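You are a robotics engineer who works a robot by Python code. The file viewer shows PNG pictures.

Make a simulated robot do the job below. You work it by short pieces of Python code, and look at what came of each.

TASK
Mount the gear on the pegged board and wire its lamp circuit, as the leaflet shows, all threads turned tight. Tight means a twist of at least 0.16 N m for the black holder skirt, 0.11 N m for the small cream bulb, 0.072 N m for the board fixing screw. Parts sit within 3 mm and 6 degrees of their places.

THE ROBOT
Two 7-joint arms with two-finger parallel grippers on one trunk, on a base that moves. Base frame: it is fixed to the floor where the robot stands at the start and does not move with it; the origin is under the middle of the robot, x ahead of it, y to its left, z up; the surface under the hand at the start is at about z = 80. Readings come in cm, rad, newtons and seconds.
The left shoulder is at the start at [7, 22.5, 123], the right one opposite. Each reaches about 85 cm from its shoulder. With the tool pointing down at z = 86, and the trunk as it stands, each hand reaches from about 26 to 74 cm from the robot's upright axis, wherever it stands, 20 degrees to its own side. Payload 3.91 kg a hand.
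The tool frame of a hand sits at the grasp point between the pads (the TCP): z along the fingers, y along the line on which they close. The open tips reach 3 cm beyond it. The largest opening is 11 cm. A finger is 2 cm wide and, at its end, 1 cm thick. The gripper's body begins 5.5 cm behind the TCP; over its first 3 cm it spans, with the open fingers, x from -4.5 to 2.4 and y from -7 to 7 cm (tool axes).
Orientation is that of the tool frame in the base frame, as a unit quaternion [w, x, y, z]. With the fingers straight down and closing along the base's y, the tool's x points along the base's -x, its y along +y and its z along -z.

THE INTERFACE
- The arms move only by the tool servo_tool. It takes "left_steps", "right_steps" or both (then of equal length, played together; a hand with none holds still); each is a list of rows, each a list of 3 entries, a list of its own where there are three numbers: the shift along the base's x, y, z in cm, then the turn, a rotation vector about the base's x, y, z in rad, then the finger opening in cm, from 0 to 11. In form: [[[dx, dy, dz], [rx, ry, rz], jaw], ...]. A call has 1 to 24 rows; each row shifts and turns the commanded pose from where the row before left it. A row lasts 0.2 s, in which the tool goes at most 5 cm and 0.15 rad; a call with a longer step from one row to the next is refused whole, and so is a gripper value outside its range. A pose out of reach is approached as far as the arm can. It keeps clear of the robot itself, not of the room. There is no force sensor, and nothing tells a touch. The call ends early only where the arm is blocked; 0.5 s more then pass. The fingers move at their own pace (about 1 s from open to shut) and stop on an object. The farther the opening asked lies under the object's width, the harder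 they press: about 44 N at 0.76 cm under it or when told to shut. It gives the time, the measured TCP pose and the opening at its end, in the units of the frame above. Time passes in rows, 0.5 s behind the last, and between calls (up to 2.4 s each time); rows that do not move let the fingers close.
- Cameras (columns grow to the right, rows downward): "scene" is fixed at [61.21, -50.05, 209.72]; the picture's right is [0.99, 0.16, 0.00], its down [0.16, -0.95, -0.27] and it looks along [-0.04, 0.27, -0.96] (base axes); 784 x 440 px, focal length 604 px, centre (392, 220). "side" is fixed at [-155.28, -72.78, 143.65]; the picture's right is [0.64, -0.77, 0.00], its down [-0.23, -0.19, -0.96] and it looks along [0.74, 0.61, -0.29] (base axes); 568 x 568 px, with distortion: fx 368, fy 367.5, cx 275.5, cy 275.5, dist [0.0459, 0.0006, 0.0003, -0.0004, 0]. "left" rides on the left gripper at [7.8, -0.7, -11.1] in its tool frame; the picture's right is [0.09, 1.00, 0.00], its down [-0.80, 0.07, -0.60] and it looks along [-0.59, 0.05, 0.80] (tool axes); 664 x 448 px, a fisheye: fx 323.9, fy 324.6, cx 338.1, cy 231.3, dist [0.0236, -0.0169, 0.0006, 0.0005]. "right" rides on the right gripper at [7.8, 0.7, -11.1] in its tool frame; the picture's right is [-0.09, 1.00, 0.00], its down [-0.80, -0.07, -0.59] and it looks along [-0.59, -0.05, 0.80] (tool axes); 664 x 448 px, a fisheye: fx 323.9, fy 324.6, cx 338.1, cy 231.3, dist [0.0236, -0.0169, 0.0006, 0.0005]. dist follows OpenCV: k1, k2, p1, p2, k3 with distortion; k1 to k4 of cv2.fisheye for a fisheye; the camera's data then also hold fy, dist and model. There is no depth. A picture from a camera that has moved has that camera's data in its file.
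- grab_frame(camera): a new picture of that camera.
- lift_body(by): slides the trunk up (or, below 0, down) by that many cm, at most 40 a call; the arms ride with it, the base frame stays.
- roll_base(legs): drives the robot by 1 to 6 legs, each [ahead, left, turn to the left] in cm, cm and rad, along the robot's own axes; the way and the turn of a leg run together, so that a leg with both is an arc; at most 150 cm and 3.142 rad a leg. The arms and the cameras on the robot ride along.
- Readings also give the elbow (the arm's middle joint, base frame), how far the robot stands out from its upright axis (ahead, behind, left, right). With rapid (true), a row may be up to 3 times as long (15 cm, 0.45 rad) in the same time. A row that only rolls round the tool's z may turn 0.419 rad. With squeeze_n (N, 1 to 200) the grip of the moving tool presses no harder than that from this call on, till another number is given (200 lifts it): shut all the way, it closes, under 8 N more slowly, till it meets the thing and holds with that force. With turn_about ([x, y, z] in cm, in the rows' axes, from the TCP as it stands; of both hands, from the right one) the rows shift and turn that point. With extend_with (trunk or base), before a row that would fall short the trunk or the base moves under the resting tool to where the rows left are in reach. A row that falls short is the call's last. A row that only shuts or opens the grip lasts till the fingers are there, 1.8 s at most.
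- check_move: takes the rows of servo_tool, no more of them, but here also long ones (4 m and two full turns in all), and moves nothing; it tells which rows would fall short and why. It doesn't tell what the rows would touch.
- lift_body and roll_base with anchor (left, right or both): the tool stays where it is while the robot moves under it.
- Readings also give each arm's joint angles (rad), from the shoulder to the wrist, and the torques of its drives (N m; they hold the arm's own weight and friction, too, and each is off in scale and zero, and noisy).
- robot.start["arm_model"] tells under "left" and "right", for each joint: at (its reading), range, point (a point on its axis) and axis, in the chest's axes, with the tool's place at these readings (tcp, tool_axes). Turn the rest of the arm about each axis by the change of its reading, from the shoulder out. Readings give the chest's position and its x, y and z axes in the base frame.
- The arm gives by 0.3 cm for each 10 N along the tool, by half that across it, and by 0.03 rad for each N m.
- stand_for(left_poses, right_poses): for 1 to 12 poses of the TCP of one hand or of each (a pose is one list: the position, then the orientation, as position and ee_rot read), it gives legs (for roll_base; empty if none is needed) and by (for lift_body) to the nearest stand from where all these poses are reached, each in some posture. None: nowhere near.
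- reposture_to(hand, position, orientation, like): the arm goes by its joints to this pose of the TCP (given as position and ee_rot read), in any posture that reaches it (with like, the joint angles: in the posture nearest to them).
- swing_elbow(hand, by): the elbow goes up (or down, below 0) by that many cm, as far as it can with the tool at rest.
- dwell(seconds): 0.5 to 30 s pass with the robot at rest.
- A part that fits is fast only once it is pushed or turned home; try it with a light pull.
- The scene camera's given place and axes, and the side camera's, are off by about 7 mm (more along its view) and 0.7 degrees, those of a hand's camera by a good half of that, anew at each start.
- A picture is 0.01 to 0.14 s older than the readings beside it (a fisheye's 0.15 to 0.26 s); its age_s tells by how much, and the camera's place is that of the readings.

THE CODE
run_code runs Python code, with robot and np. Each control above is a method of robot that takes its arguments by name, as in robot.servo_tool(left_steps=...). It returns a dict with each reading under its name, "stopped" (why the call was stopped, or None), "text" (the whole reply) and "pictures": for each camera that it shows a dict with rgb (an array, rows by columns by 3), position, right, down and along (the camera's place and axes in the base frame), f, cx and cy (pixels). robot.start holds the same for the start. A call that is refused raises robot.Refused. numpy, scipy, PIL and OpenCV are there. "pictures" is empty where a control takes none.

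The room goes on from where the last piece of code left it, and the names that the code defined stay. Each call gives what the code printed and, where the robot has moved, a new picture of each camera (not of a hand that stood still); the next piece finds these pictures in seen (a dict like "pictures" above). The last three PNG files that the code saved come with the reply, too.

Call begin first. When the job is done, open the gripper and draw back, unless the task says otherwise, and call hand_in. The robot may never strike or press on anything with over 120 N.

Request:
begin()

```text
The code runs in /workdir/runs/start0.
t: 0.0
left_position: [37.41, 2.13, 106.92]
left_ee_rot: [-0.002, 0.0, 1.0, 0.001]
left_grip_width: 11.01
left_joint angles: [2.236, 0.318, -1.883, 2.03, -1.203, 0.52, -3.004]
left_joint torques: [14.28, 1.59, 3.85, -4.57, -0.02, -0.12, 0.0]
left_elbow: [30.35, 29.79, 140.73]
right_position: [36.26, -36.32, 104.09]
right_ee_rot: [0.0, 0.0, 1.0, 0.0]
right_grip_width: 11.0
right_joint angles: [-0.188, 1.916, 0.295, 2.183, -1.443, 0.328, 2.288]
right_joint torques: [7.17, 12.18, 5.85, -2.68, 0.01, 0.05, -0.01]
right_elbow: [10.98, -50.37, 133.24]
trunk travel left (down, up): [-72.5, 21.5]
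robot x, y, heading: [-0.01, -0.12, 0.009]
stands out: [42.0, 26.5, 36.4, 58.6]
chest position: [0.47, -0.11, 123.02]
chest axes: [[1.0, 0.0, -0.0032], [0.0, 1.0, 0.0016], [0.0032, -0.0016, 1.0]]
at 0 s; pictures: scene, right, left, side
```

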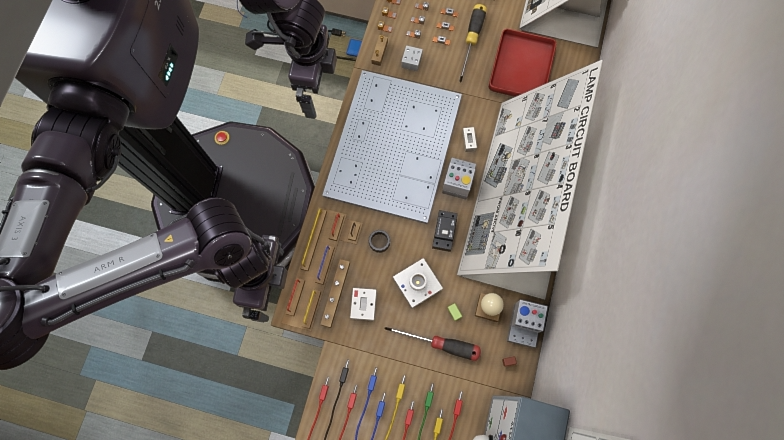

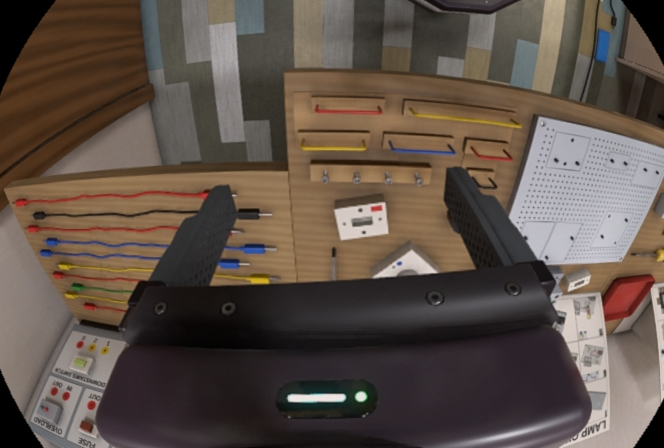

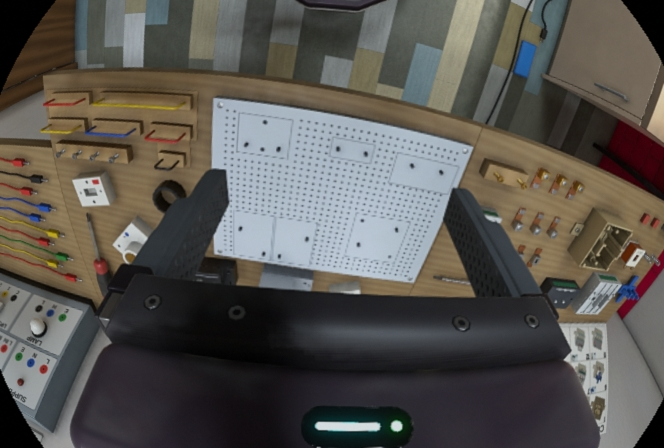

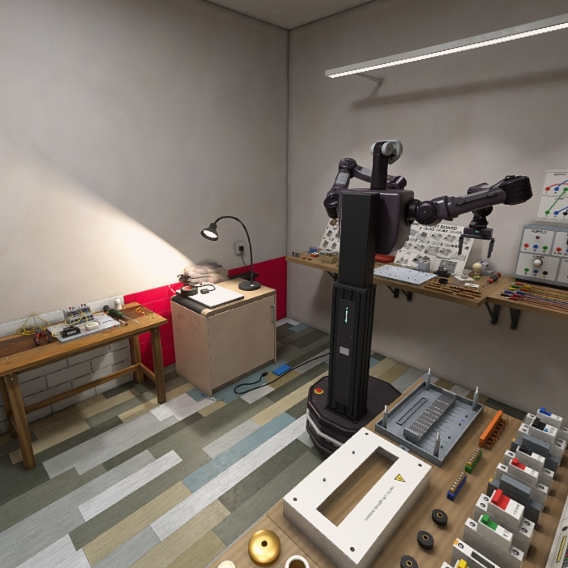

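```python
from PIL import Image
import cv2, time
print(robot.start.keys())
for k,v in robot.start['pictures'].items():
    print(k,{a:(b if a!='rgb' else b.shape) for a,b in v.items()})
print(robot.start['arm_model'])
im=robot.start['pictures']['scene']['rgb']
Image.fromarray(im[30:400,260:620]).resize((1440,1480),Image.LANCZOS).save('a.png')
Image.fromarray(im[50:290,450:620]).rotate(90,expand=True).resize((1440,1020),Image.LANCZOS).save('b.png')
```

```text
dict_keys(['stopped', 'text', 't', 'left_position', 'left_ee_rot', 'left_grip_width', 'left_joint angles', 'left_joint torques', 'left_elbow', 'right_position', 'right_ee_rot', 'right_grip_width', 'right_joint angles', 'right_joint torques', 'right_elbow', 'trunk travel left (down, up)', 'robot x, y, heading', 'stands out', 'chest position', 'chest axes', 'pictures', 'arm_model'])
scene {'position': array([ 61.21, -50.05, 209.72]), 'right': array([0.9867, 0.1627, 0.    ]), 'down': array([ 0.1566, -0.9496, -0.2715]), 'along': array([-0.0442,  0.2679, -0.9624]), 'f': 604.4, 'cx': 392.0, 'cy': 220.0, 'age_s': 0.059, 'rgb': (440, 784, 3)}
right {'position': array([ 28.41, -35.61, 115.22]), 'right': array([0.0882, 0.9961, 0.0016]), 'down': array([ 0.8021, -0.0719,  0.5929]), 'along': array([ 0.5907, -0.051 , -0.8053]), 'f': 323.9, 'cx': 338.1, 'cy': 231.3, 'fy': 324.6, 'dist': array([ 0.0236, -0.0169,  0.0006,  0.0005]), 'model': 'fisheye', 'age_s': 0.17, 'rgb': (448, 664, 3)}
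left {'position': array([ 29.81,   1.39, 118.1 ]), 'right': array([-0.0878,  0.9961, -0.    ]), 'down': array([0.8026, 0.0707, 0.5923]), 'along': array([ 0.59  ,  0.052 , -0.8057]), 'f': 323.9, 'cx': 338.1, 'cy': 231.3, 'fy': 324.6, 'dist': array([ 0.0236, -0.0169,  0.0006,  0.0005]), 'model': 'fisheye', 'age_s': 0.25, 'rgb': (448, 664, 3)}
side {'position': array([-155.28,  -72.78,  143.65]), 'right': array([ 0.6361, -0.7716,  0.    ]), 'down': array([-0.2266, -0.1868, -0.9559]), 'along': array([ 0.7376,  0.6081, -0.2937]), 'f': 368.0, 'cx': 275.5, 'cy': 275.5, 'fy': 367.5, 'dist': array([ 0.0459,  0.0006,  0.0003, -0.0004,  0.    ]), 'model': 'radial', 'age_s': 0.12, 'rgb': (568, 568, 3)}
{'left': {'at': [2.23594, 0.31817, -1.88373, 2.02947, -1.20201, 0.52098, -3.00284], 'range': [[-1.15192, 2.96706], [-0.40143, 2.56563], [-2.56563, 2.56563], [0.03491, 2.51327], [-1.46608, 1.46608], [-2.00713, 2.00713], [-3.00197, 3.00197]], 'point': [[6.6, 15.69, 0.02], [6.6, 22.69, 0.01], [13.31, 25.51, 5.3], [29.81, 30.29, 17.54], [32.96, 3.0, 9.7], [36.7, 2.47, 3.21], [36.73, 2.46, -2.29]], 'axis': [[0.0, -1.0, 0.0016], [-0.6198, 0.0012, 0.7848], [-0.7454, -0.3137, -0.5882], [0.5141, 0.2912, -0.8068], [-0.8563, 0.1188, -0.5027], [0.1382, 0.9904, -0.0013], [-0.0056, 0.0021, 1.0]], 'slides': [False, False, False, False, False, False, False], 'tcp': [36.8, 2.43, -15.79], 'tool_axes': [[-1.0, -0.0001, -0.0056], [-0.0001, 1.0, -0.0021], [0.0056, -0.0021, -1.0]]}, 'right': {'at': [-0.18902, 1.91655, 0.29479, 2.18271, -1.44391, 0.32725, 2.28813], 'range': [[-1.15192, 2.96706], [-0.40143, 2.56563], [-2.56563, 2.56563], [0.03491, 2.51327], [-1.46608, 1.46608], [-2.00713, 2.00713], [-3.00197, 3.00197]], 'point': [[6.6, -15.31, 0.06], [6.6, -22.31, 0.08], [7.16, -30.77, 3.09], [10.46, -50.32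, 10.29], [33.79, -34.05, 7.61], [35.42, -35.89, 0.52], [35.45, -35.9, -4.98]], 'axis': [[0.0, -1.0, 0.0016], [-0.9828, 0.0003, 0.1847], [0.0626, -0.9403, 0.3345], [-0.1193, 0.3257, 0.9379], [0.6204, -0.713, 0.3266], [0.7538, 0.6571, 0.0025], [0.0054, -0.0024, -1.0]], 'slides': [False, False, False, False, False, False, False], 'tcp': [35.52, -35.93, -18.48], 'tool_axes': [[-1.0, 0.0004, -0.0054], [0.0004, 1.0, -0.0024], [0.0054, -0.0024, -1.0]]}}
at 0 s; pictures: a.png, b.png
```

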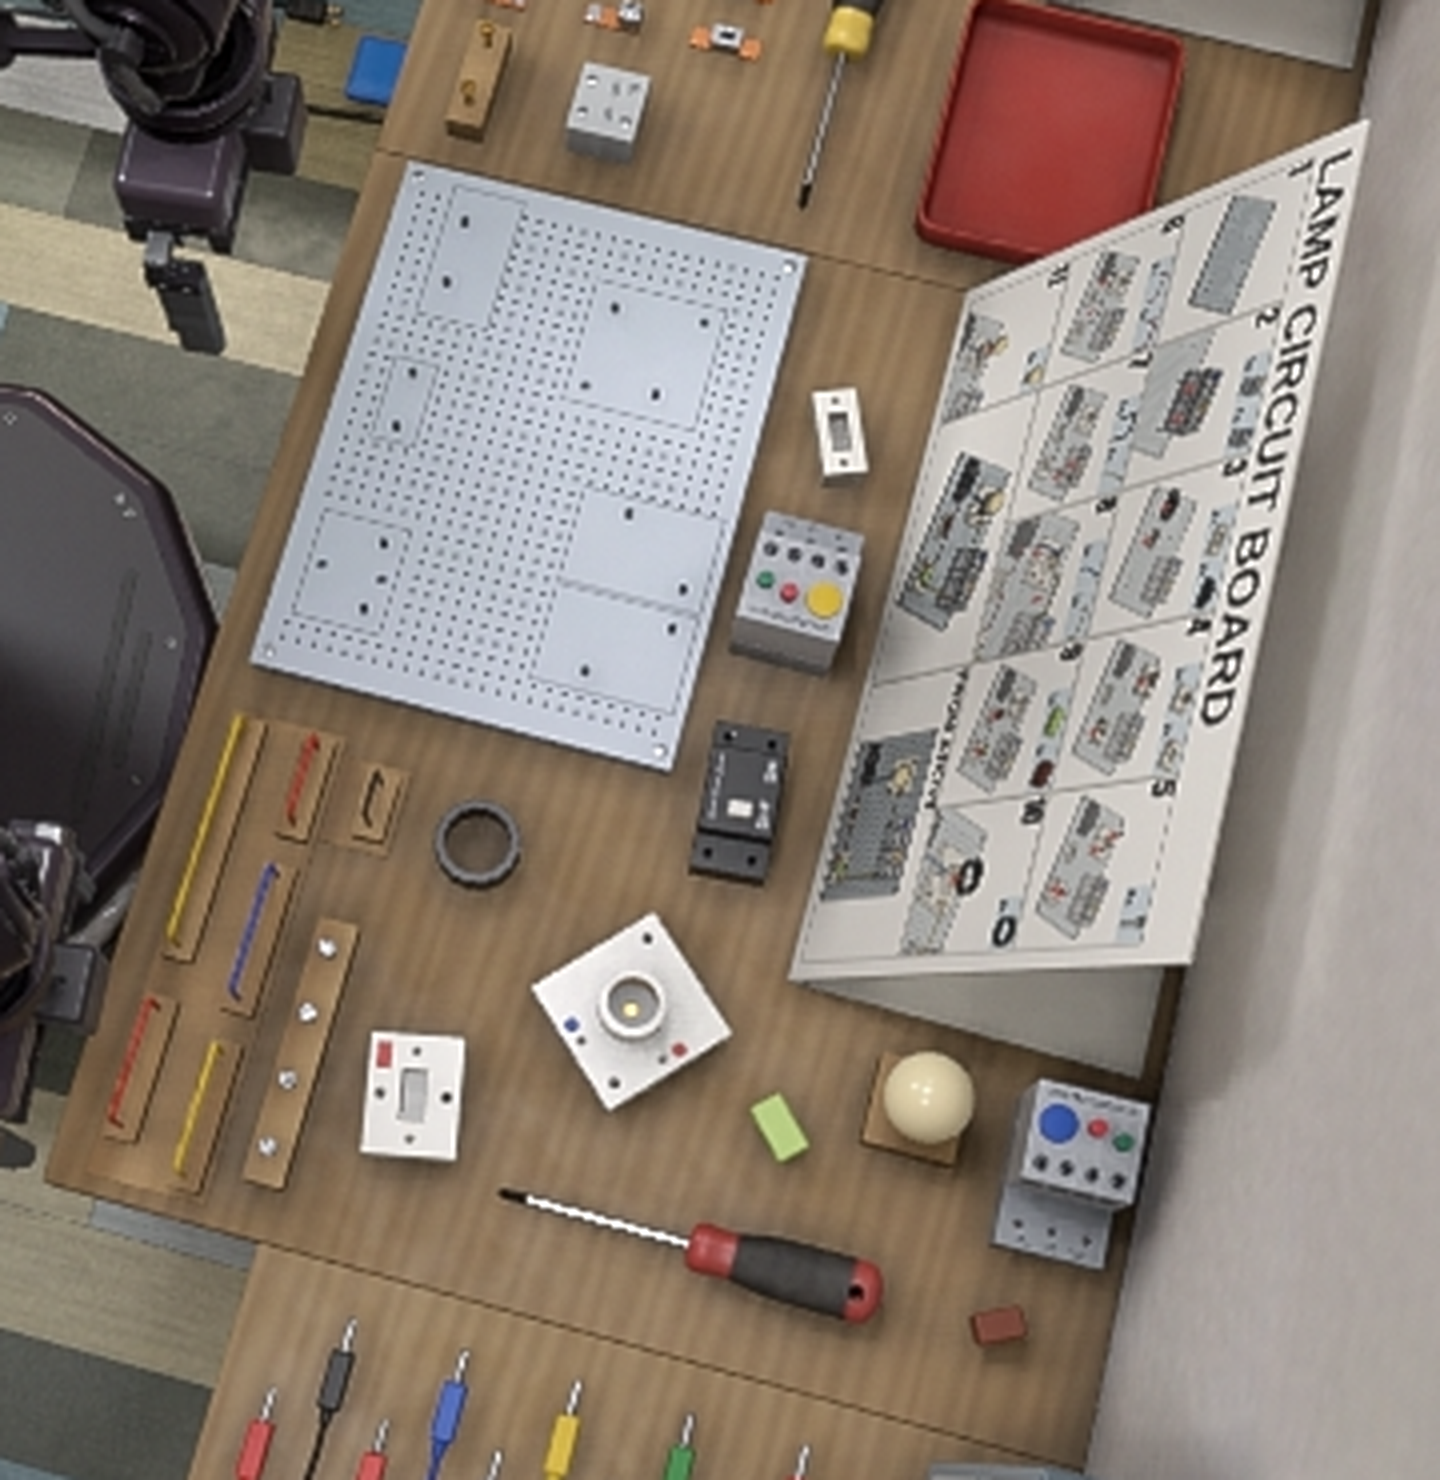

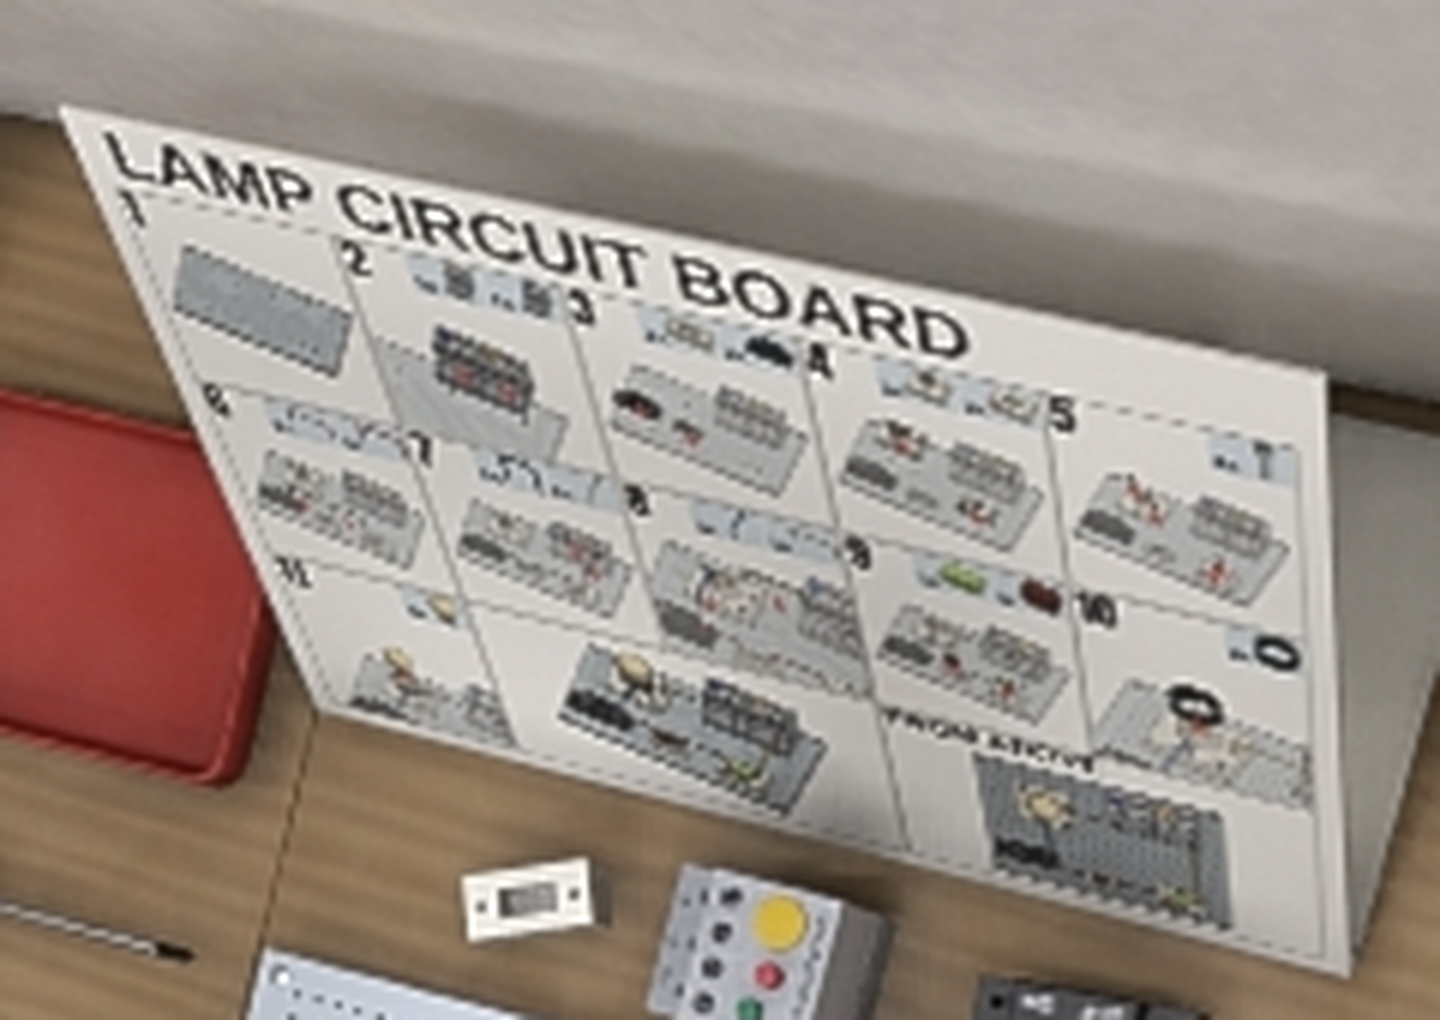

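```python
lib = r'''
import numpy as np, cv2, time, pickle, os
from PIL import Image, ImageDraw
from scipy.spatial.transform import Rotation as Rot
from scipy.optimize import least_squares
np.set_printoptions(precision=3, suppress=True, linewidth=160)
def q2R(q): return Rot.from_quat([q[1],q[2],q[3],q[0]]).as_matrix()
def R2q(R):
    q=Rot.from_matrix(R).as_quat(); return [float(q[3]),float(q[0]),float(q[1]),float(q[2])]
def rv(v): return Rot.from_rotvec(np.array(v,float)).as_matrix()
def Rz(a): return rv([0,0,np.radians(a)])
def Ry(a): return rv([0,np.radians(a),0])
def Rx(a): return rv([np.radians(a),0,0])
RD=np.array([[-1.,0,0],[0,1,0],[0,0,-1]])
def camR(c): 
    R=np.stack([c['right'],c['down'],c['along']],1).astype(float)
    u,s,vt=np.linalg.svd(R); return u@vt
def proj(c,P):
    P=np.asarray(P,float); sh=P.shape[:-1]; P=P.reshape(-1,3)
    X=(P-np.asarray(c['position']))@camR(c)
    f=c['f']; fy=c.get('fy',f)
    if c.get('model')=='fisheye':
        r=np.hypot(X[:,0],X[:,1])+1e-12; th=np.arctan2(r,X[:,2]); k=c['dist']
        td=th*(1+k[0]*th**2+k[1]*th**4+k[2]*th**6+k[3]*th**8)
        u=f*td*X[:,0]/r+c['cx']; v=fy*td*X[:,1]/r+c['cy']
    else:
        x=X[:,0]/X[:,2]; y=X[:,1]/X[:,2]
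        if c.get('model')=='radial':
            k=c['dist']; r2=x*x+y*y; d=1+k[0]*r2+k[1]*r2*r2+k[4]*r2**3
            x,y=x*d+2*k[2]*x*y+k[3]*(r2+2*x*x), y*d+k[2]*(r2+2*y*y)+2*k[3]*x*y
        u=f*x+c['cx']; v=fy*y+c['cy']
    return np.stack([u,v],-1).reshape(sh+(2,))
def ray(c,uv):
    uv=np.asarray(uv,float); sh=uv.shape[:-1]; uv=uv.reshape(-1,2)
    f=c['f']; fy=c.get('fy',f)
    x=(uv[:,0]-c['cx'])/f; y=(uv[:,1]-c['cy'])/fy
    if c.get('model')=='fisheye':
        td=np.hypot(x,y)+1e-12; k=c['dist']; th=td.copy()
        for i in range(12): th=td/(1+k[0]*th**2+k[1]*th**4+k[2]*th**6+k[3]*th**8)
        X=np.stack([np.sin(th)*x/td,np.sin(th)*y/td,np.cos(th)],-1)
    else:
        if c.get('model')=='radial':
            k=c['dist']; x0,y0=x.copy(),y.copy()
            for i in range(12):
                r2=x*x+y*y; d=1+k[0]*r2+k[1]*r2*r2; x=x0/d; y=y0/d
        X=np.stack([x,y,np.ones_like(x)],-1); X/=np.linalg.norm(X,axis=1)[:,None]
    return (X@camR(c).T).reshape(sh+(3,))
def atz(c,uv,z):
    d=ray(c,uv); p=np.asarray(c['position'],float)
    t=(z-p[2])/d[...,2]; return p+d*t[...,None]
def tri(obs):
    A=np.zeros((3,3)); b=np.zeros(3)
    for c,uv in obs:
        d=ray(c,uv); M=np.eye(3)-np.outer(d,d); A+=M; b+=M@np.asarray(c['position'])
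    P=np.linalg.solve(A,b)
    return P,[float(np.round(np.linalg.norm(proj(c,P)-uv),2)) for c,uv in obs]
def plane_view(c,O,ex,ey,w,h,ppc,interp=cv2.INTER_CUBIC):
    # O centre, ex picture right, ey picture down, w,h in cm
    W=int(w*ppc);H=int(h*ppc)
    a=(np.arange(W)-W/2)/ppc; b=(np.arange(H)-H/2)/ppc
    P=np.asarray(O,float)+a[None,:,None]*np.asarray(ex,float)+b[:,None,None]*np.asarray(ey,float)
    uv=proj(c,P).astype(np.float32)
    return cv2.remap(c['rgb'],uv[...,0],uv[...,1],interp)
def save(im,name): Image.fromarray(np.ascontiguousarray(im).astype(np.uint8)).save(name)
def crop(c,u,v,w,h,s,name=None,grid=True,marks=None):
    im=c['rgb'] if isinstance(c,dict) else c
    W=int(w*s);H=int(h*s)
    us=(u-w/2+(np.arange(W))/s).astype(np.float32); vs=(v-h/2+(np.arange(H))/s).astype(np.float32)
    U,V=np.meshgrid(us,vs)
    o=cv2.remap(im,U,V,cv2.INTER_CUBIC)
    if grid:
        st=10 if s>=5 else (20 if s>=2.5 else 50)
        for x in range(int(np.ceil(us[0]/st))*st,int(us[-1]),st):
            X=int(round((x-us[0])*s)); cv2.line(o,(X,0),(X,8),(255,255,0),1); cv2.putText(o,str(x),(X-12,20),0,0.4,(255,255,0),1,cv2.LINE_AA)
        for y in range(int(np.ceil(vs[0]/st))*st,int(vs[-1]),st):
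            Y=int(round((y-vs[0])*s)); cv2.line(o,(0,Y),(8,Y),(255,255,0),1); cv2.putText(o,str(y),(10,Y+4),0,0.4,(255,255,0),1,cv2.LINE_AA)
    if marks is not None:
        for m in np.asarray(marks).reshape(-1,2):
            cv2.drawMarker(o,(int(round((m[0]-us[0])*s)),int(round((m[1]-vs[0])*s))),(255,0,255),cv2.MARKER_CROSS,12,1)
    if name: save(o,name)
    return o
'''
open('lib1.py','w').write(lib); exec(lib)
S0=robot.start['pictures']; sc=S0['scene']
def a2s(x,y): return np.array([260+x/4-0.375,30+y/4-0.375])
for n,p,z in [('board c1',(408,162),81),('c2',(806,258),81),('c3',(670,770),81),('c4',(252,660),81),('leaf bl',(968,292),80),('leaf br',(790,976),80),('table corner',(48,1180),80),('table edge',(378,150),80),('wall',(1085,1460),80),
  ('fuse base',(840,430),81.5),('relay Y',(800,580),86),('mcb',(740,800),83),('holder',(632,1010),82),('switch',(413,1095),82),('ring',(478,843),82),('green',(780,1127),81),('bulb',(928,1098),85),('relay B',(1082,1140),86),('brown',(1000,1325),81),('sd tip',(500,1194),81),('sd end',(882,1297),81.5),('screw1',(327,946),82),('screw4',(267,1146),82)]:
    print(n,atz(sc,a2s(*p),z))
for z in (100,105,110,115):
    print(z,atz(sc,a2s(1368,122),z),atz(sc,a2s(1192,962),z))
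crop(S0['side'],420,260,260,140,5,'a.png')
```

```text
board c1 [42.141 21.162 81.   ]
c2 [66.332 18.762 81.   ]
c3 [ 63.041 -13.439  81.   ]
c4 [ 39.011 -10.923  81.   ]
leaf bl [76.092 18.656 80.   ]
leaf br [ 71.206 -23.597  80.   ]
table corner [ 33.762 -40.912  80.   ]
table edge [40.074 22.214 80.   ]
wall [ 89.596 -46.197  80.   ]
fuse base [69.672  8.018 81.5  ]
relay Y [68.361 -3.113 86.   ]
mcb [ 67.006 -15.06   83.   ]
holder [ 62.982 -27.199  82.   ]
switch [ 52.252 -33.564  82.   ]
ring [ 53.332 -19.497  82.   ]
green [ 71.693 -31.939  81.   ]
bulb [ 78.697 -29.782  85.   ]
relay B [ 86.548 -30.794  86.   ]
brown [ 84.342 -40.233  81.   ]
sd tip [ 57.618 -37.824  81.   ]
sd end [ 78.057 -39.858  81.5  ]
screw1 [ 46.286 -26.433  82.   ]
screw4 [ 45.155 -37.451  82.   ]
100 [ 92.822  20.851 100.   ] [ 87.854 -24.013 100.   ]
105 [ 91.382  17.62  105.   ] [ 86.64 -25.2  105.  ]
110 [ 89.941  14.389 110.   ] [ 85.425 -26.386 110.   ]
115 [ 88.5    11.158 115.   ] [ 84.211 -27.573 115.   ]
at 0 s; pictures: a.png
```

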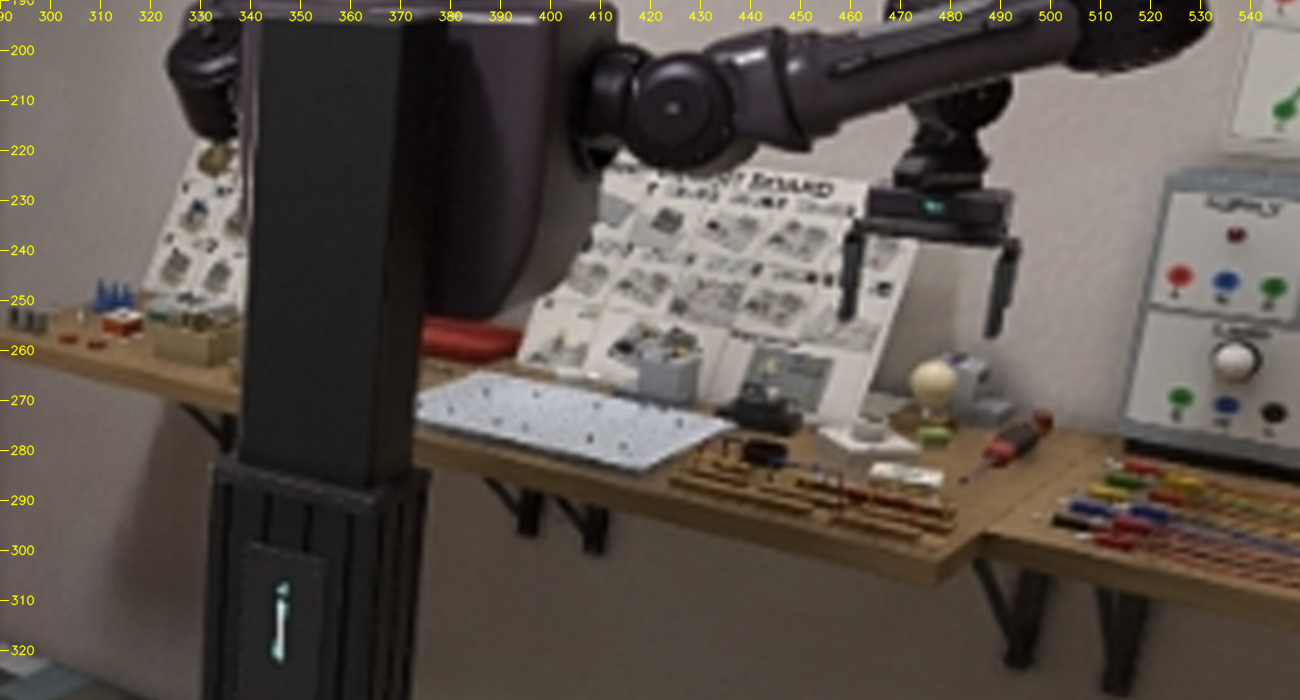

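```python
lib = r'''
if 'ST' not in globals():
    ST=dict(robot.start); JAW={'left':11.0,'right':11.0}; PICS={}; LOG=[]
    CMD={h:[np.array(ST[h+'_position'],float),q2R(ST[h+'_ee_rot'])] for h in ('left','right')}
def upd(r):
    for k,v in r.items():
        if k not in ('pictures',): ST[k]=v
    return r
def pos(h): return np.array(ST[h+'_position'],float)
def rot(h): return q2R(ST[h+'_ee_rot'])
def gw(h): return ST[h+'_grip_width']
def jt(h): return np.array(ST[h+'_joint angles'])
def tq(h): return np.array(ST[h+'_joint torques'])
def resync(h=None):
    for k in ([h] if h else ['left','right']): CMD[k]=[pos(k),rot(k)]
def rows_for(dp,dr,jaw,v=3.0,w=0.12,nmin=1):
    n=int(max(nmin,np.ceil(np.linalg.norm(dp)/v-1e-9),np.ceil(np.linalg.norm(dr)/w-1e-9)))
    return [[[float(x) for x in np.array(dp)/n],[float(x) for x in np.array(dr)/n],float(jaw)] for i in range(n)]
def play(h,rows,**kw):
    r=None
    for i in range(0,len(rows),24):
        ch=rows[i:i+24]
        r=upd(robot.servo_tool(**{h+'_steps':ch},**kw))
        for d,a,j in ch:
            CMD[h][0]=CMD[h][0]+np.array(d); CMD[h][1]=rv(a)@CMD[h][1]
        JAW[h]=ch[-1][2]
        if r['stopped']:
            print('STOPPED',r['stopped']); resync(h); break
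    return r
def rel(h,dp=(0,0,0),dr=(0,0,0),jaw=None,v=3.0,w=0.12,nmin=1,**kw):
    return play(h,rows_for(dp,dr,JAW[h] if jaw is None else jaw,v,w,nmin),**kw)
def go(h,p=None,R=None,jaw=None,v=3.0,w=0.12,fix=0,**kw):
    p=pos(h) if p is None else np.array(p,float); R=rot(h) if R is None else R
    r=rel(h,p-pos(h),Rot.from_matrix(R@rot(h).T).as_rotvec(),jaw,v,w,**kw)
    for i in range(fix):
        if r['stopped']: break
        e=p-pos(h); a=Rot.from_matrix(R@rot(h).T).as_rotvec()
        if np.linalg.norm(e)<0.03 and np.linalg.norm(a)<0.003: break
        r=rel(h,e,a,None,v,w)
    return r
def chk(h,p,R):
    r=robot.check_move(**{h+'_steps':[[[float(x) for x in np.array(p)-pos(h)],[float(x) for x in Rot.from_matrix(R@rot(h).T).as_rotvec()],JAW[h]]]})
    return r['text']
def grip(h,j,**kw): return rel(h,jaw=j,**kw)
def st(h):
    R=rot(h); print(h,'p',pos(h),'rv(RD)',np.degrees(Rot.from_matrix(R@RD.T).as_rotvec()),'gw',gw(h),'q',jt(h),'t',ST['t'])
def snap(cam,name=None):
    r=robot.grab_frame(camera=cam); c=dict(r['pictures'][cam])
    if cam in ('left','right'):
        c['hand']=cam; c['tp']=pos(cam); c['tR']=rot(cam); c['gw']=gw(cam)
    if name: PICS[name]=c
    return c
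'''
open('lib2.py','w').write(lib); exec(lib)
R=Ry(-45)@RD
print(R[:,2])
print(chk('left',[62,2,104],R))
r=go('left',[62,2,104],R)
print(r['text']); st('left'); print(r['pictures'].keys())
r=robot.grab_frame(camera='left'); print(r.keys(), r['text'])
```

```text
[ 0.707  0.    -0.707]
every row is in reach
t: 3.0
left_position: [62.16, 2.06, 104.11]
left_ee_rot: [0.384, 0.001, 0.923, -0.001]
left_grip_width: 11.01
left_joint angles: [2.311, -0.065, -2.492, 1.682, -0.654, -0.141, -3.011]
left_joint torques: [17.26, 3.34, 1.92, -7.36, -0.17, -0.66, 0.0]
left_elbow: [30.01, 19.39, 141.62]
right_position: [36.27, -36.32, 104.11]
right_ee_rot: [0.0, 0.0, 1.0, 0.001]
right_grip_width: 11.0
right_joint angles: [-0.19, 1.916, 0.295, 2.183, -1.443, 0.328, 2.288]
right_joint torques: [7.95, 11.57, 5.74, -2.38, -0.07, 0.02, -0.05]
right_elbow: [10.98, -50.37, 133.24]
left joints allow a turn about the tool's z of: [0.0, -6.283]
trunk travel left (down, up): [-72.5, 21.5]
robot x, y, heading: [-0.01, -0.12, 0.009]
stands out: [65.1, 26.5, 28.5, 58.6]
chest position: [0.51, -0.14, 123.06]
chest axes: [[1.0, 0.0, -0.0035], [0.0, 1.0, 0.0018], [0.0035, -0.0018, 1.0]]
left p [ 62.16   2.06 104.11] rv(RD) [ -0.118 -45.178  -0.118] gw 11.01 q [ 2.311 -0.065 -2.492  1.682 -0.654 -0.141 -3.011] t 3.0
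dict_keys([])
dict_keys(['stopped', 'text', 'taken', 'pictures']) taken
at 3 s; pictures: scene, left, side
```

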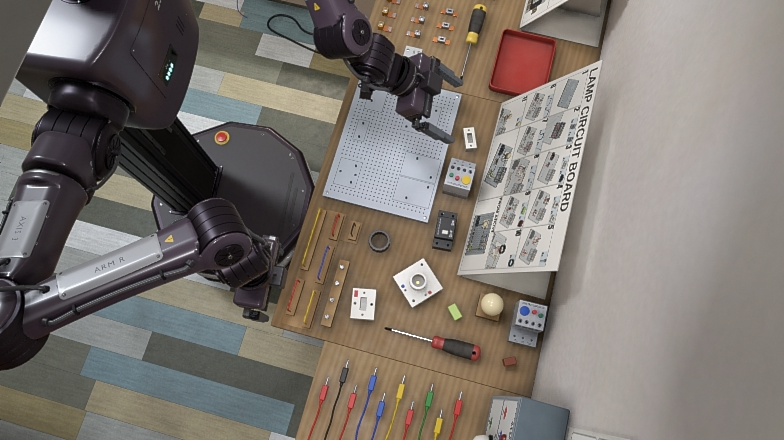

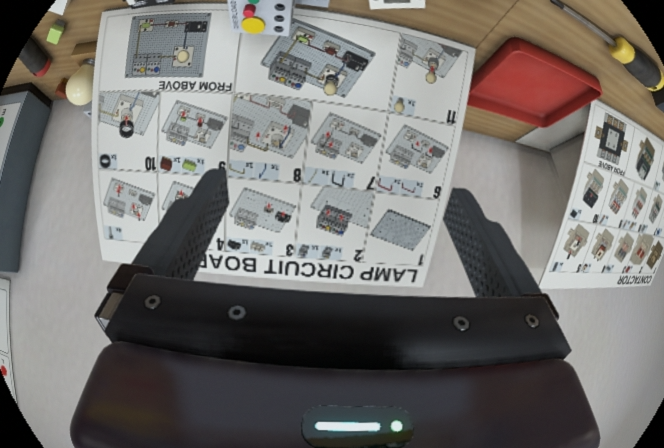

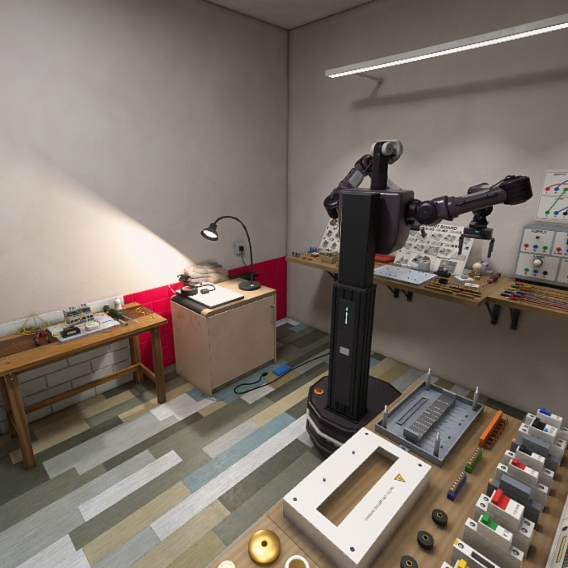

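```python
c=snap('left','leaf0')
BL,e=tri([(sc,a2s(968,292)),(c,(475,46))]);print(BL,e)
TL,e=tri([(sc,a2s(1368,122)),(c,(422,287))]);print(TL,e)
TR,e=tri([(sc,a2s(1192,962)),(c,(103,260))]);print(TR,e)
BR,e=tri([(sc,a2s(790,976)),(c,(103,10))]);print(BR,e)
LO=(BL+TL+TR+BR)/4; Lx=(TR-TL+BR-BL); Lw=np.linalg.norm(Lx)/2; Lx/=np.linalg.norm(Lx); Ly=(BL-TL+BR-TR); Lh=np.linalg.norm(Ly)/2; Ly-=Lx*(Lx@Ly); Ly/=np.linalg.norm(Ly)
Ln=np.cross(Ly,Lx); print(LO,Lx,Ly,Ln,Lw,Lh)
save(plane_view(c,LO,Lx,Ly,46,33,32),'a.png')
```

```text
[76.146 18.066 79.581] [3.11, 6.11]
[ 90.853  15.675 107.1  ] [2.78, 3.8]
[ 85.639 -26.313 107.152] [4.27, 5.34]
[ 70.437 -24.257  81.093] [3.72, 6.17]
[80.769 -4.207 93.732] [-0.128 -0.992  0.018] [-0.49   0.047 -0.871] [-0.862  0.121  0.491] 42.51464013574184 30.761347354411793
at 3 s; pictures: a.png
```

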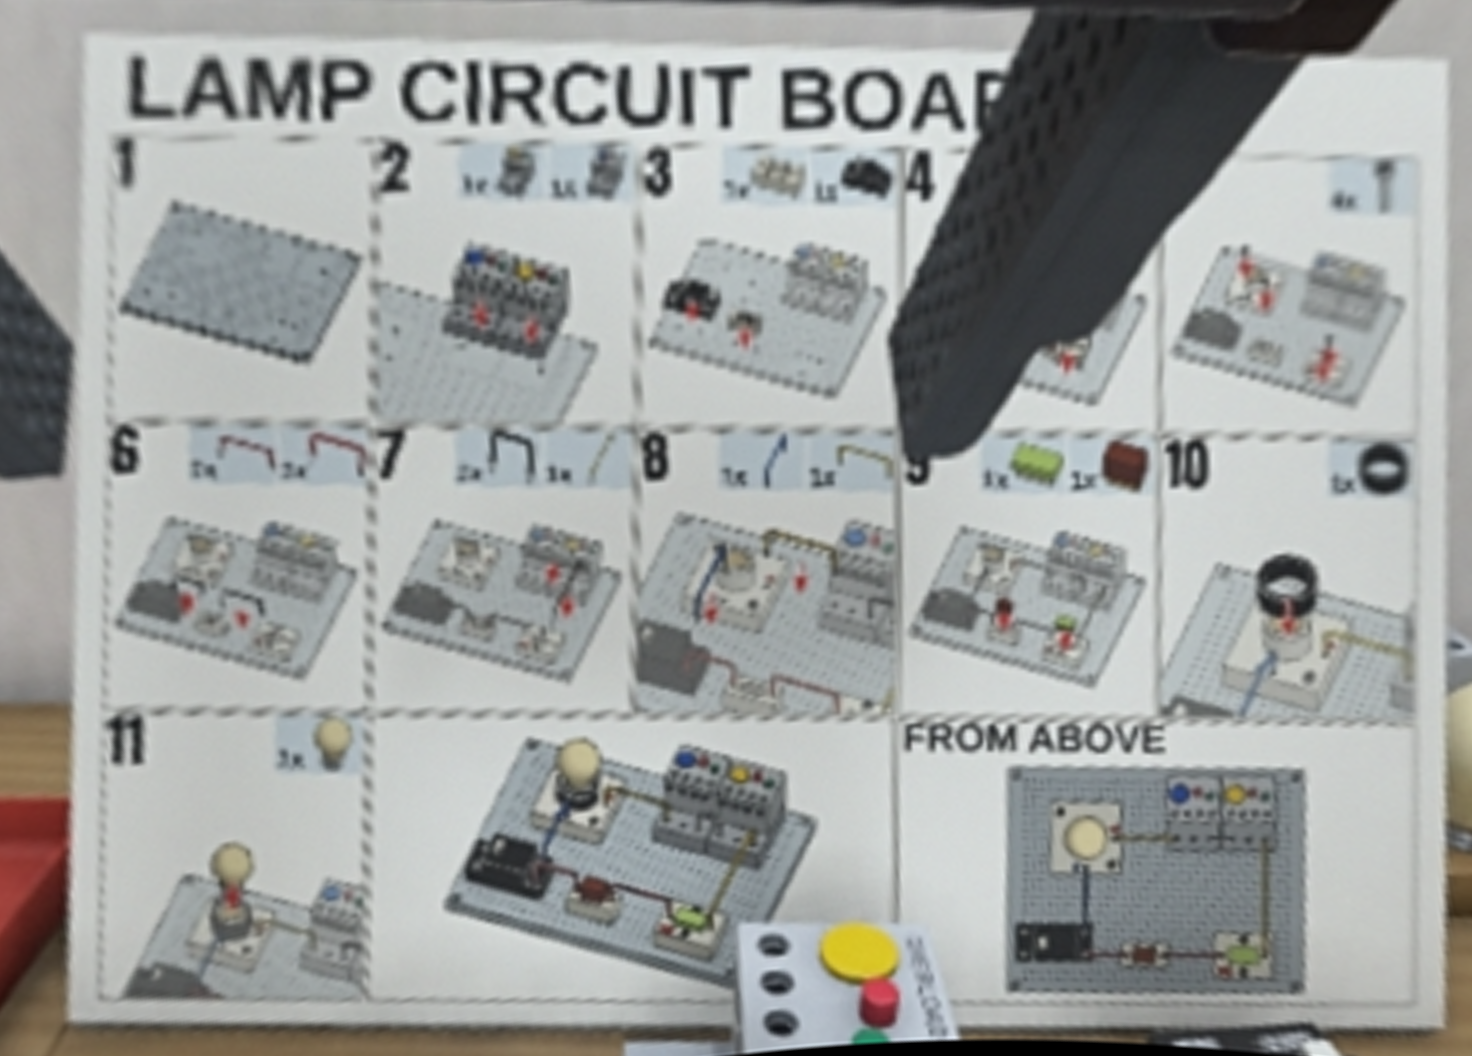

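```python
CAMT={'left':np.array([7.8,-0.7,-11.1]),'right':np.array([7.8,0.7,-11.1])}
def leafpose(h,a,b,pitch=42,off=10,clear=3.0):
    T=LO+a*Lx+b*Ly
    R=Rz(-7)@Ry(-(90-pitch))@RD
    d=R@np.array([-np.sin(np.radians(off)),0,np.cos(np.radians(off))])
    for D in np.arange(10,30,0.25):
        p=T-d*D-R@CAMT[h]
        tips=[p+R@np.array([x,y,3]) for x in (-1,1) for y in (-6.5,6.5)]
        if min((t-LO)@Ln for t in tips)>clear: break
    return p,R,D,T-d*D
for a,b in [(-8,-7),(0,-7),(8,-7),(16,-7),(-16,2),(-8,2),(0,2),(8,2),(16,2),(-16,10),(-5,10),(13,10)]:
    p,R,D,cp=leafpose('left',a,b,pitch=45 if b<5 else 55); print(a,b,p,D,cp,chk('left',p,R)[:150])
```

```text
-8 -7 [ 82.922   4.382 108.387] 19.25 [ 69.572   5.316 110.721] left hand would fall short: row 1 (row 1: joint 3, 7 at its end (1 is at the shoulder); short by 19.4 cm and 0.105 rad; another posture of the arm rea
0 -7 [ 81.895  -3.55  108.534] 19.25 [ 68.545  -2.616 110.868] left hand would fall short: row 1 (row 1: joint 3, 7 at its end (1 is at the shoulder); short by 18.5 cm and 0.105 rad; another posture of the arm rea
8 -7 [ 80.867 -11.483 108.681] 19.25 [ 67.517 -10.549 111.015] left hand would fall short: row 1 (row 1: joint 3, 7 at its end (1 is at the shoulder); short by 19.5 cm and 0.087 rad; no clear posture reaches the l
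16 -7 [ 79.839 -19.415 108.829] 19.25 [ 66.489 -18.481 111.162] left hand would fall short: row 1 (row 1: joint 3, 7 at its end (1 is at the shoulder); short by 20.6 cm and 0.105 rad; no clear posture reaches the l
-16 2 [ 79.544  12.74  100.404] 19.25 [ 66.194  13.674 102.737] left hand would fall short: row 1 (row 1: joint 3, 7 at its end (1 is at the shoulder); short by 19.3 cm and 0.105 rad; another posture of the arm rea
-8 2 [ 78.516   4.807 100.551] 19.25 [ 65.166   5.741 102.884] left hand would fall short: row 1 (row 1: joint 3, 7 at its end (1 is at the shoulder); short by 15.3 cm and 0.105 rad; another posture of the arm rea
0 2 [ 77.489  -3.125 100.698] 19.25 [ 64.139  -2.191 103.032] left hand would fall short: row 1 (row 1: joint 3, 7 at its end (1 is at the shoulder); short by 14.2 cm and 0.105 rad; another posture of the arm rea
8 2 [ 76.461 -11.057 100.845] 19.25 [ 63.111 -10.123 103.179] left hand would fall short: row 1 (row 1: joint 3, 7 at its end (1 is at the shoulder); short by 14.8 cm and 0.087 rad; another posture of the arm rea
16 2 [ 75.433 -18.99  100.992] 19.25 [ 62.083 -18.056 103.326] left hand would fall short: row 1 (row 1: the arm would meet the robot's body; short by 16.2 cm and 0.07 rad; no clear posture reaches the last pose f
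-16 10 [76.287 13.037 94.607] 20.5 [63.541 13.897 99.226] left hand would fall short: row 1 (row 1: joint 3, 7 at its end (1 is at the shoulder); short by 18.8 cm and 0.209 rad; another posture of the arm rea
-5 10 [74.874  2.13  94.81 ] 20.5 [62.128  2.99  99.428] left hand would fall short: row 1 (row 1: joint 3, 7 at its end (1 is at the shoulder); short by 13.9 cm and 0.192 rad; another posture of the arm rea
13 10 [ 72.562 -15.718  95.141] 20.5 [ 59.816 -14.858  99.759] left hand would fall short: row 1 (row 1: joint 3, 7 at its end (1 is at the shoulder); short by 15.5 cm and 0.14 rad; no clear posture reaches the la
at 3 s; pictures: scene, side
```

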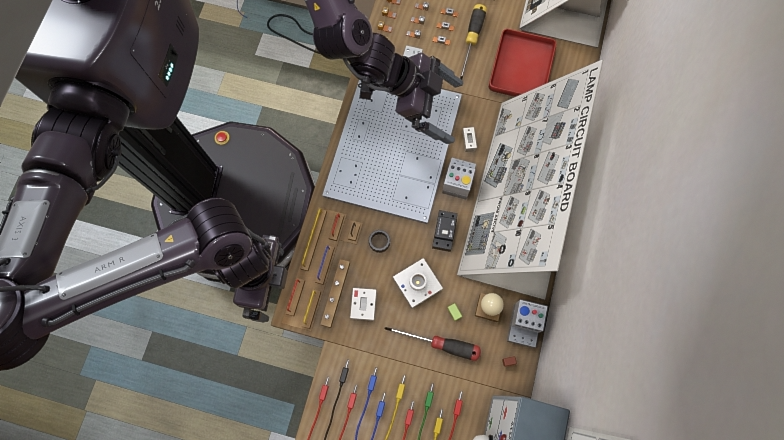

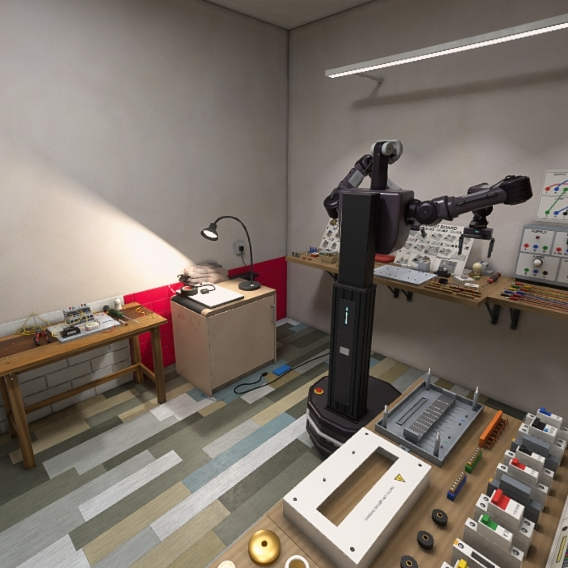

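```python
lib = r'''
AM=robot.start['arm_model']
def fk_chest(h,q,full=False):
    m=AM[h]; R=np.eye(3); t=np.zeros(3); pts=[]; axs=[]
    for i in range(7):
        a=np.array(m['axis'][i]); a=a/np.linalg.norm(a); p=np.array(m['point'][i])
        pts.append(R@p+t); axs.append(R@a)
        Ri=rv(a*(q[i]-m['at'][i])); ti=p-Ri@p
        t=R@ti+t; R=R@Ri
    P=R@np.array(m['tcp'])+t; T=R@np.array(m['tool_axes']).T
    return (P,T,np.array(pts),np.array(axs)) if full else (P,T)
def chest(): return np.array(ST['chest position'],float),np.array(ST['chest axes'],float).T
def fk(h,q,ch=None):
    c,C=ch or chest(); P,T,pts,axs=fk_chest(h,q,True); return c+C@P,C@T,c+pts@C.T,axs@C.T
def jac(h,q,ch=None):
    P,T,pts,axs=fk(h,q,ch); return np.vstack([np.cross(axs,P-pts).T,axs.T])
def ik(h,p,R,q0,ch=None,it=60,mid=0.0):
    lo,hi=np.array(AM[h]['range']).T; q=np.clip(np.array(q0,float),lo+.02,hi-.02)
    for k in range(it):
        P,T,pts,axs=fk(h,q,ch); e=np.r_[(p-P)/30,Rot.from_matrix(R@T.T).as_rotvec()]
        J=np.vstack([np.cross(axs,P-pts).T/30,axs.T])
        Jp=J.T@np.linalg.inv(J@J.T+1e-3*np.eye(6)); dq=Jp@e
        if mid and k<it-12:
            s=(q-(lo+hi)/2)/((hi-lo)/2); g=-s**5; g[6]*=0.3; dq=dq+(np.eye(7)-Jp@J)@g*mid
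        elif np.linalg.norm(e)<1e-4: break
        n=np.abs(dq).max(); dq*=min(1,0.4/max(n,1e-9)); q=np.clip(q+dq,lo+.02,hi-.02)
    P,T,pts,axs=fk(h,q,ch)
    return q,np.linalg.norm(p-P)+30*np.linalg.norm(Rot.from_matrix(R@T.T).as_rotvec()),pts[3]
def margin(h,q):
    lo,hi=np.array(AM[h]['range']).T; return np.minimum(q-lo,hi-q)
def iks(h,p,R,ch=None,n=20,seed=0):
    rs=np.random.RandomState(seed); lo,hi=np.array(AM[h]['range']).T; out=[]
    for i in range(n):
        q,e,el=ik(h,np.array(p,float),R,lo+(hi-lo)*rs.rand(7),ch,mid=0.4)
        if e<0.2 and not any(np.abs(q-o[0]).max()<0.4 for o in out): out.append((q,margin(h,q).min(),el))
    return sorted(out,key=lambda o:-o[1])
'''
open('lib3.py','w').write(lib); exec(lib)
for h in ('left','right'):
    P,T,pts,axs=fk(h,jt(h)); print(P,pos(h),Rot.from_matrix(T@rot(h).T).as_rotvec())
ch=(np.array([10.,-10,118]),Rz(-6))
for h,p in [('left',[52,5,86]),('right',[52,-5,86]),('right',[84,-35,86]),('right',[45,-35,86]),('left',[48,15,86]),('right',[48,15,86])]:
    print(h,p)
    for o in iks(h,p,Rz(-6)@RD,ch,n=14): print('   ',o)
```

```text
[ 61.95    2.236 104.393] [ 62.16   2.06 104.11] [-0.001 -0.004 -0.003]
[ 35.952 -35.996 104.358] [ 36.27 -36.32 104.11] [-0.001 -0.001  0.   ]
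left [52, 5, 86]
    (array([ 1.726,  0.839, -1.959,  2.027, -1.284, -0.022,  2.735]), np.float64(0.18207324768175104), array([ 42.305,  30.608, 120.61 ]))
right [52, -5, 86]
right [84, -35, 86]
right [45, -35, 86]
    (array([ 1.699,  0.966, -1.933,  2.133, -1.314, -0.07 ,  2.715]), np.float64(0.15168503751991103), array([ 30.196, -58.283, 119.83 ]))
left [48, 15, 86]
    (array([-0.771,  2.211,  0.357,  2.232, -0.904,  0.063,  2.611]), np.float64(0.281242147439579), array([ 35.513,  33.921, 129.963]))
right [48, 15, 86]
at 3 s; pictures: none, as the robot has not moved
```

```python
lib = r'''
_K={}
for h in ('left','right'):
    m=AM[h]; A=np.array(m['axis']); A/=np.linalg.norm(A,axis=1)[:,None]
    K=np.array([[[0,-a[2],a[1]],[a[2],0,-a[0]],[-a[1],a[0],0]] for a in A])
    _K[h]=(A,np.array(m['point']),K,K@K,np.array(m['at']),np.array(m['tcp']),np.array(m['tool_axes']).T,np.array(m['range']).T)
def fkb(h,Q):
    A,Pt,K,K2,at,tcp,T0,_=_K[h]; N=len(Q); R=np.tile(np.eye(3),(N,1,1)); t=np.zeros((N,3)); pts=np.zeros((N,7,3)); axs=np.zeros((N,7,3))
    for i in range(7):
        pts[:,i]=R@Pt[i]+t; axs[:,i]=R@A[i]
        d=(Q[:,i]-at[i])[:,None,None]; Ri=np.eye(3)+np.sin(d)*K[i]+(1-np.cos(d))*K2[i]
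        t=np.einsum('nij,nj->ni',R,Pt[i]-Ri@Pt[i])+t; R=R@Ri
    return R@tcp+t,R@T0,pts,axs
def ikall(h,p,R,ch=None,n=300,seed=0):
    c,C=ch or chest(); p=C.T@(np.array(p,float)-c); R=C.T@R
    lo,hi=_K[h][7]; Q=lo+(hi-lo)*np.random.RandomState(seed).rand(n,7)
    for k in range(50):
        P,T,pts,axs=fkb(h,Q); e=np.c_[(p-P)/30,np.cross(T[:,:,2],R[:,2])+0]
        z=T[:,:,2]; Jw=axs-z[:,None,:]*np.einsum('nij,nj->ni',axs,z)[:,:,None]
        J=np.concatenate([np.cross(axs,P[:,None]-pts)/30,Jw],2).transpose(0,2,1); J[:,:,6]=0
        dq=np.einsum('nji,nj->ni',J,np.linalg.solve(J@J.transpose(0,2,1)+2e-3*np.eye(6),e[...,None])[...,0])
        dq*=np.minimum(1,0.5/np.maximum(np.abs(dq).max(1),1e-9))[:,None]; Q=np.clip(Q+dq,lo+.01,hi-.01)
    P,T,pts,axs=fkb(h,Q); ok=(np.linalg.norm(P-p,axis=1)<0.3)&(T[:,:,2]@R[:,2]>0.9998)
    Q,T,pts,axs=Q[ok],T[ok],pts[ok],axs[ok]
    a=np.arctan2(np.einsum('ni,ni->n',np.cross(T[:,:,0],R[:,0]),axs[:,6]),T[:,:,0]@R[:,0])
    Q[:,6]=(Q[:,6]+a+np.pi)%(2*np.pi)-np.pi
    M=np.minimum(Q-lo,hi-Q)[:,:6].min(1); El=c+pts[:,3]@C.T
    out=[]
    for i in np.argsort(-M):
        if not any(np.abs(Q[i,:6]-o[0][:6]).max()<0.6 for o in out): out.append((Q[i],round(float(M[i]),2),El[i]))
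    return out
'''
open('lib4.py','w').write(lib); exec(lib)
t0=time.time()
ch=(np.array([10.,-10,120]),Rz(-6))
for h,p in [('left',[52,5,86]),('right',[52,-5,86]),('right',[84,-35,86]),('right',[45,-35,86]),('left',[48,15,86]),('right',[48,15,86])]:
    print(h,p)
    for o in ikall(h,p,Rz(-6)@RD,ch)[:6]: print('   ',*o)
print(time.time()-t0)
```

```text
left [52, 5, 86]
    [ 1.825  0.775 -2.157  2.016 -1.131 -0.003  2.758] 0.34 [ 43.025  29.251 124.657]
    [-1.096  2.517  0.688  2.044 -0.889  0.097  2.85 ] 0.05 [ 43.509  25.912 130.148]
right [52, -5, 86]
    [ 1.708 -0.125 -1.989  1.445 -1.152  0.191 -3.13 ] 0.28 [ 44.002 -30.402 123.364]
    [ 0.289 -0.247 -0.717  1.588  0.038 -1.967  0.716] 0.04 [ 24.803 -25.375  92.957]
    [ 2.091 -0.366 -2.425  1.56  -0.514  0.494 -2.73 ] 0.04 [ 39.954 -23.537 132.496]
    [ 0.435 -0.159 -0.945  1.543  0.657 -1.997  0.321] 0.01 [ 28.315 -27.994  93.975]
    [ 0.215 -0.391 -0.488  1.553 -0.574 -1.997  1.107] 0.01 [ 23.127 -21.467  93.729]
right [84, -35, 86]
right [45, -35, 86]
    [ 1.855  0.886 -2.2    2.121 -1.131 -0.049  2.738] 0.33 [ 31.524 -57.022 124.696]
    [-1.022  2.448  0.589  2.149 -0.851  0.053  2.835] 0.12 [ 33.331 -53.285 131.155]
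    [ 1.337  0.989 -1.576  2.08  -1.456 -0.206  2.65 ] 0.01 [ 29.287 -58.561 115.934]
left [48, 15, 86]
    [-0.841  2.237  0.348  2.205 -0.846  0.025  2.608] 0.31 [ 36.712  33.307 131.34 ]
    [ 1.896  1.188 -2.24   2.171 -1.203 -0.101  2.495] 0.26 [ 34.103  37.674 122.873]
    [ 1.34   1.259 -1.598  2.147 -1.404 -0.192  2.445] 0.06 [ 32.612  38.52  117.4  ]
right [48, 15, 86]
0.4842236042022705
at 3 s; pictures: none, as the robot has not moved
```

```python
for uv,z in [((197,30),135),((180,110),120),((315,190),25),((215,185),30),((150,100),100)]: print(uv,z,atz(sc,uv,z))
print(tri([(sc,(178,112)),(S0['side'],(410,232))]))
ch=(np.array([10.,-10,123]),Rz(-6))
for a,b in [(-8,-7),(8,-7),(16,-7),(-16,2),(0,2),(16,2),(-16,10),(-5,10),(13,10)]:
    p,R,D,cp=leafpose('left',a,b,pitch=45 if b<5 else 55)
    for h in ('left','right'):
        print(a,b,h,[(o[0],o[1]) for o in ikall(h,p,R,ch)[:2]])
```

```text
(197, 30) 135 [ 26.132  -6.268 135.   ]
(180, 110) 120 [ 20.058 -12.349 120.   ]
(315, 190) 25 [26.627  7.238 25.   ]
(215, 185) 30 [-3.753  2.2   30.   ]
(150, 100) 100 [  4.408  -2.795 100.   ]
(array([ 17.029, -11.041, 112.778]), [7.21, 2.76])
-8 -7 left [(array([ 1.918,  0.671, -1.967,  1.424, -0.853, -0.234,  2.29 ]), 0.6), (array([ 0.807,  0.159, -0.017,  1.413, -0.905, -1.353,  0.894]), 0.56)]
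-8 -7 right []
8 -7 left [(array([ 1.971,  0.23 , -2.054,  1.286, -0.916, -0.203,  2.636]), 0.51), (array([ 1.01 ,  0.102, -0.49 ,  1.274, -0.961, -1.319,  1.397]), 0.5)]
8 -7 right [(array([ 1.45 , -0.06 , -1.11 ,  0.871, -1.123, -0.944,  2.061]), 0.34), (array([ 1.756, -0.091, -1.719,  0.875, -1.116, -0.4  ,  2.505]), 0.31)]
16 -7 left [(array([ 1.864,  0.027, -1.895,  1.069, -1.035, -0.268,  2.604]), 0.43), (array([ 1.226,  0.015, -0.783,  1.066, -1.044, -1.191,  1.729]), 0.42)]
16 -7 right [(array([ 1.963,  0.11 , -2.049,  1.201, -0.965, -0.191,  2.714]), 0.5), (array([ 1.099,  0.064, -0.615,  1.191, -0.998, -1.306,  1.572]), 0.47)]
-16 2 left [(array([ 1.654,  0.985, -1.803,  1.585, -0.726, -0.364,  2.036]), 0.74), (array([ 0.523,  0.214,  0.176,  1.563, -0.86 , -1.224,  0.696]), 0.61)]
-16 2 right []
0 2 left [(array([ 0.641,  0.27 , -0.36 ,  1.588, -0.775, -1.27 ,  1.142]), 0.67), (array([ 1.769,  0.581, -1.938,  1.576, -0.848, -0.476,  2.462]), 0.62)]
0 2 right [(array([ 1.118, -0.199, -1.002,  0.947, -0.582, -1.254,  1.575]), 0.2), (array([ 0.958, -0.243, -0.924,  1.018,  0.04 , -1.326,  0.92 ]), 0.16)]
16 2 left [(array([ 1.028,  0.122, -0.892,  1.306, -0.932, -1.227,  1.759]), 0.52), (array([ 1.792,  0.078, -1.975,  1.294, -0.977, -0.416,  2.759]), 0.48)]
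16 2 right [(array([ 0.882,  0.177, -0.728,  1.427, -0.824, -1.31 ,  1.542]), 0.58), (array([ 1.843,  0.182, -2.038,  1.401, -0.946, -0.408,  2.796]), 0.52)]
-16 10 left [(array([ 1.652,  0.949, -1.901,  1.568, -0.794, -0.288,  2.108]), 0.66), (array([ 0.463,  0.132,  0.256,  1.545, -0.925, -1.355,  0.66 ]), 0.53)]
-16 10 right []
-5 10 left [(array([ 1.722,  0.684, -1.988,  1.594, -0.853, -0.358,  2.405]), 0.58), (array([ 0.467,  0.144, -0.074,  1.596, -0.836, -1.382,  0.906]), 0.54)]
-5 10 right []
13 10 left [(array([ 1.77 ,  0.131, -2.058,  1.363, -0.955, -0.288,  2.796]), 0.51), (array([ 0.752,  0.074, -0.615,  1.378, -0.892, -1.377,  1.473]), 0.48)]
13 10 right [(array([ 1.755,  0.078, -2.041,  1.311, -0.992, -0.289,  2.838]), 0.47), (array([ 0.823,  0.06 , -0.688,  1.315, -0.978, -1.358,  1.652]), 0.46)]
at 3 s; pictures: none, as the robot has not moved
```

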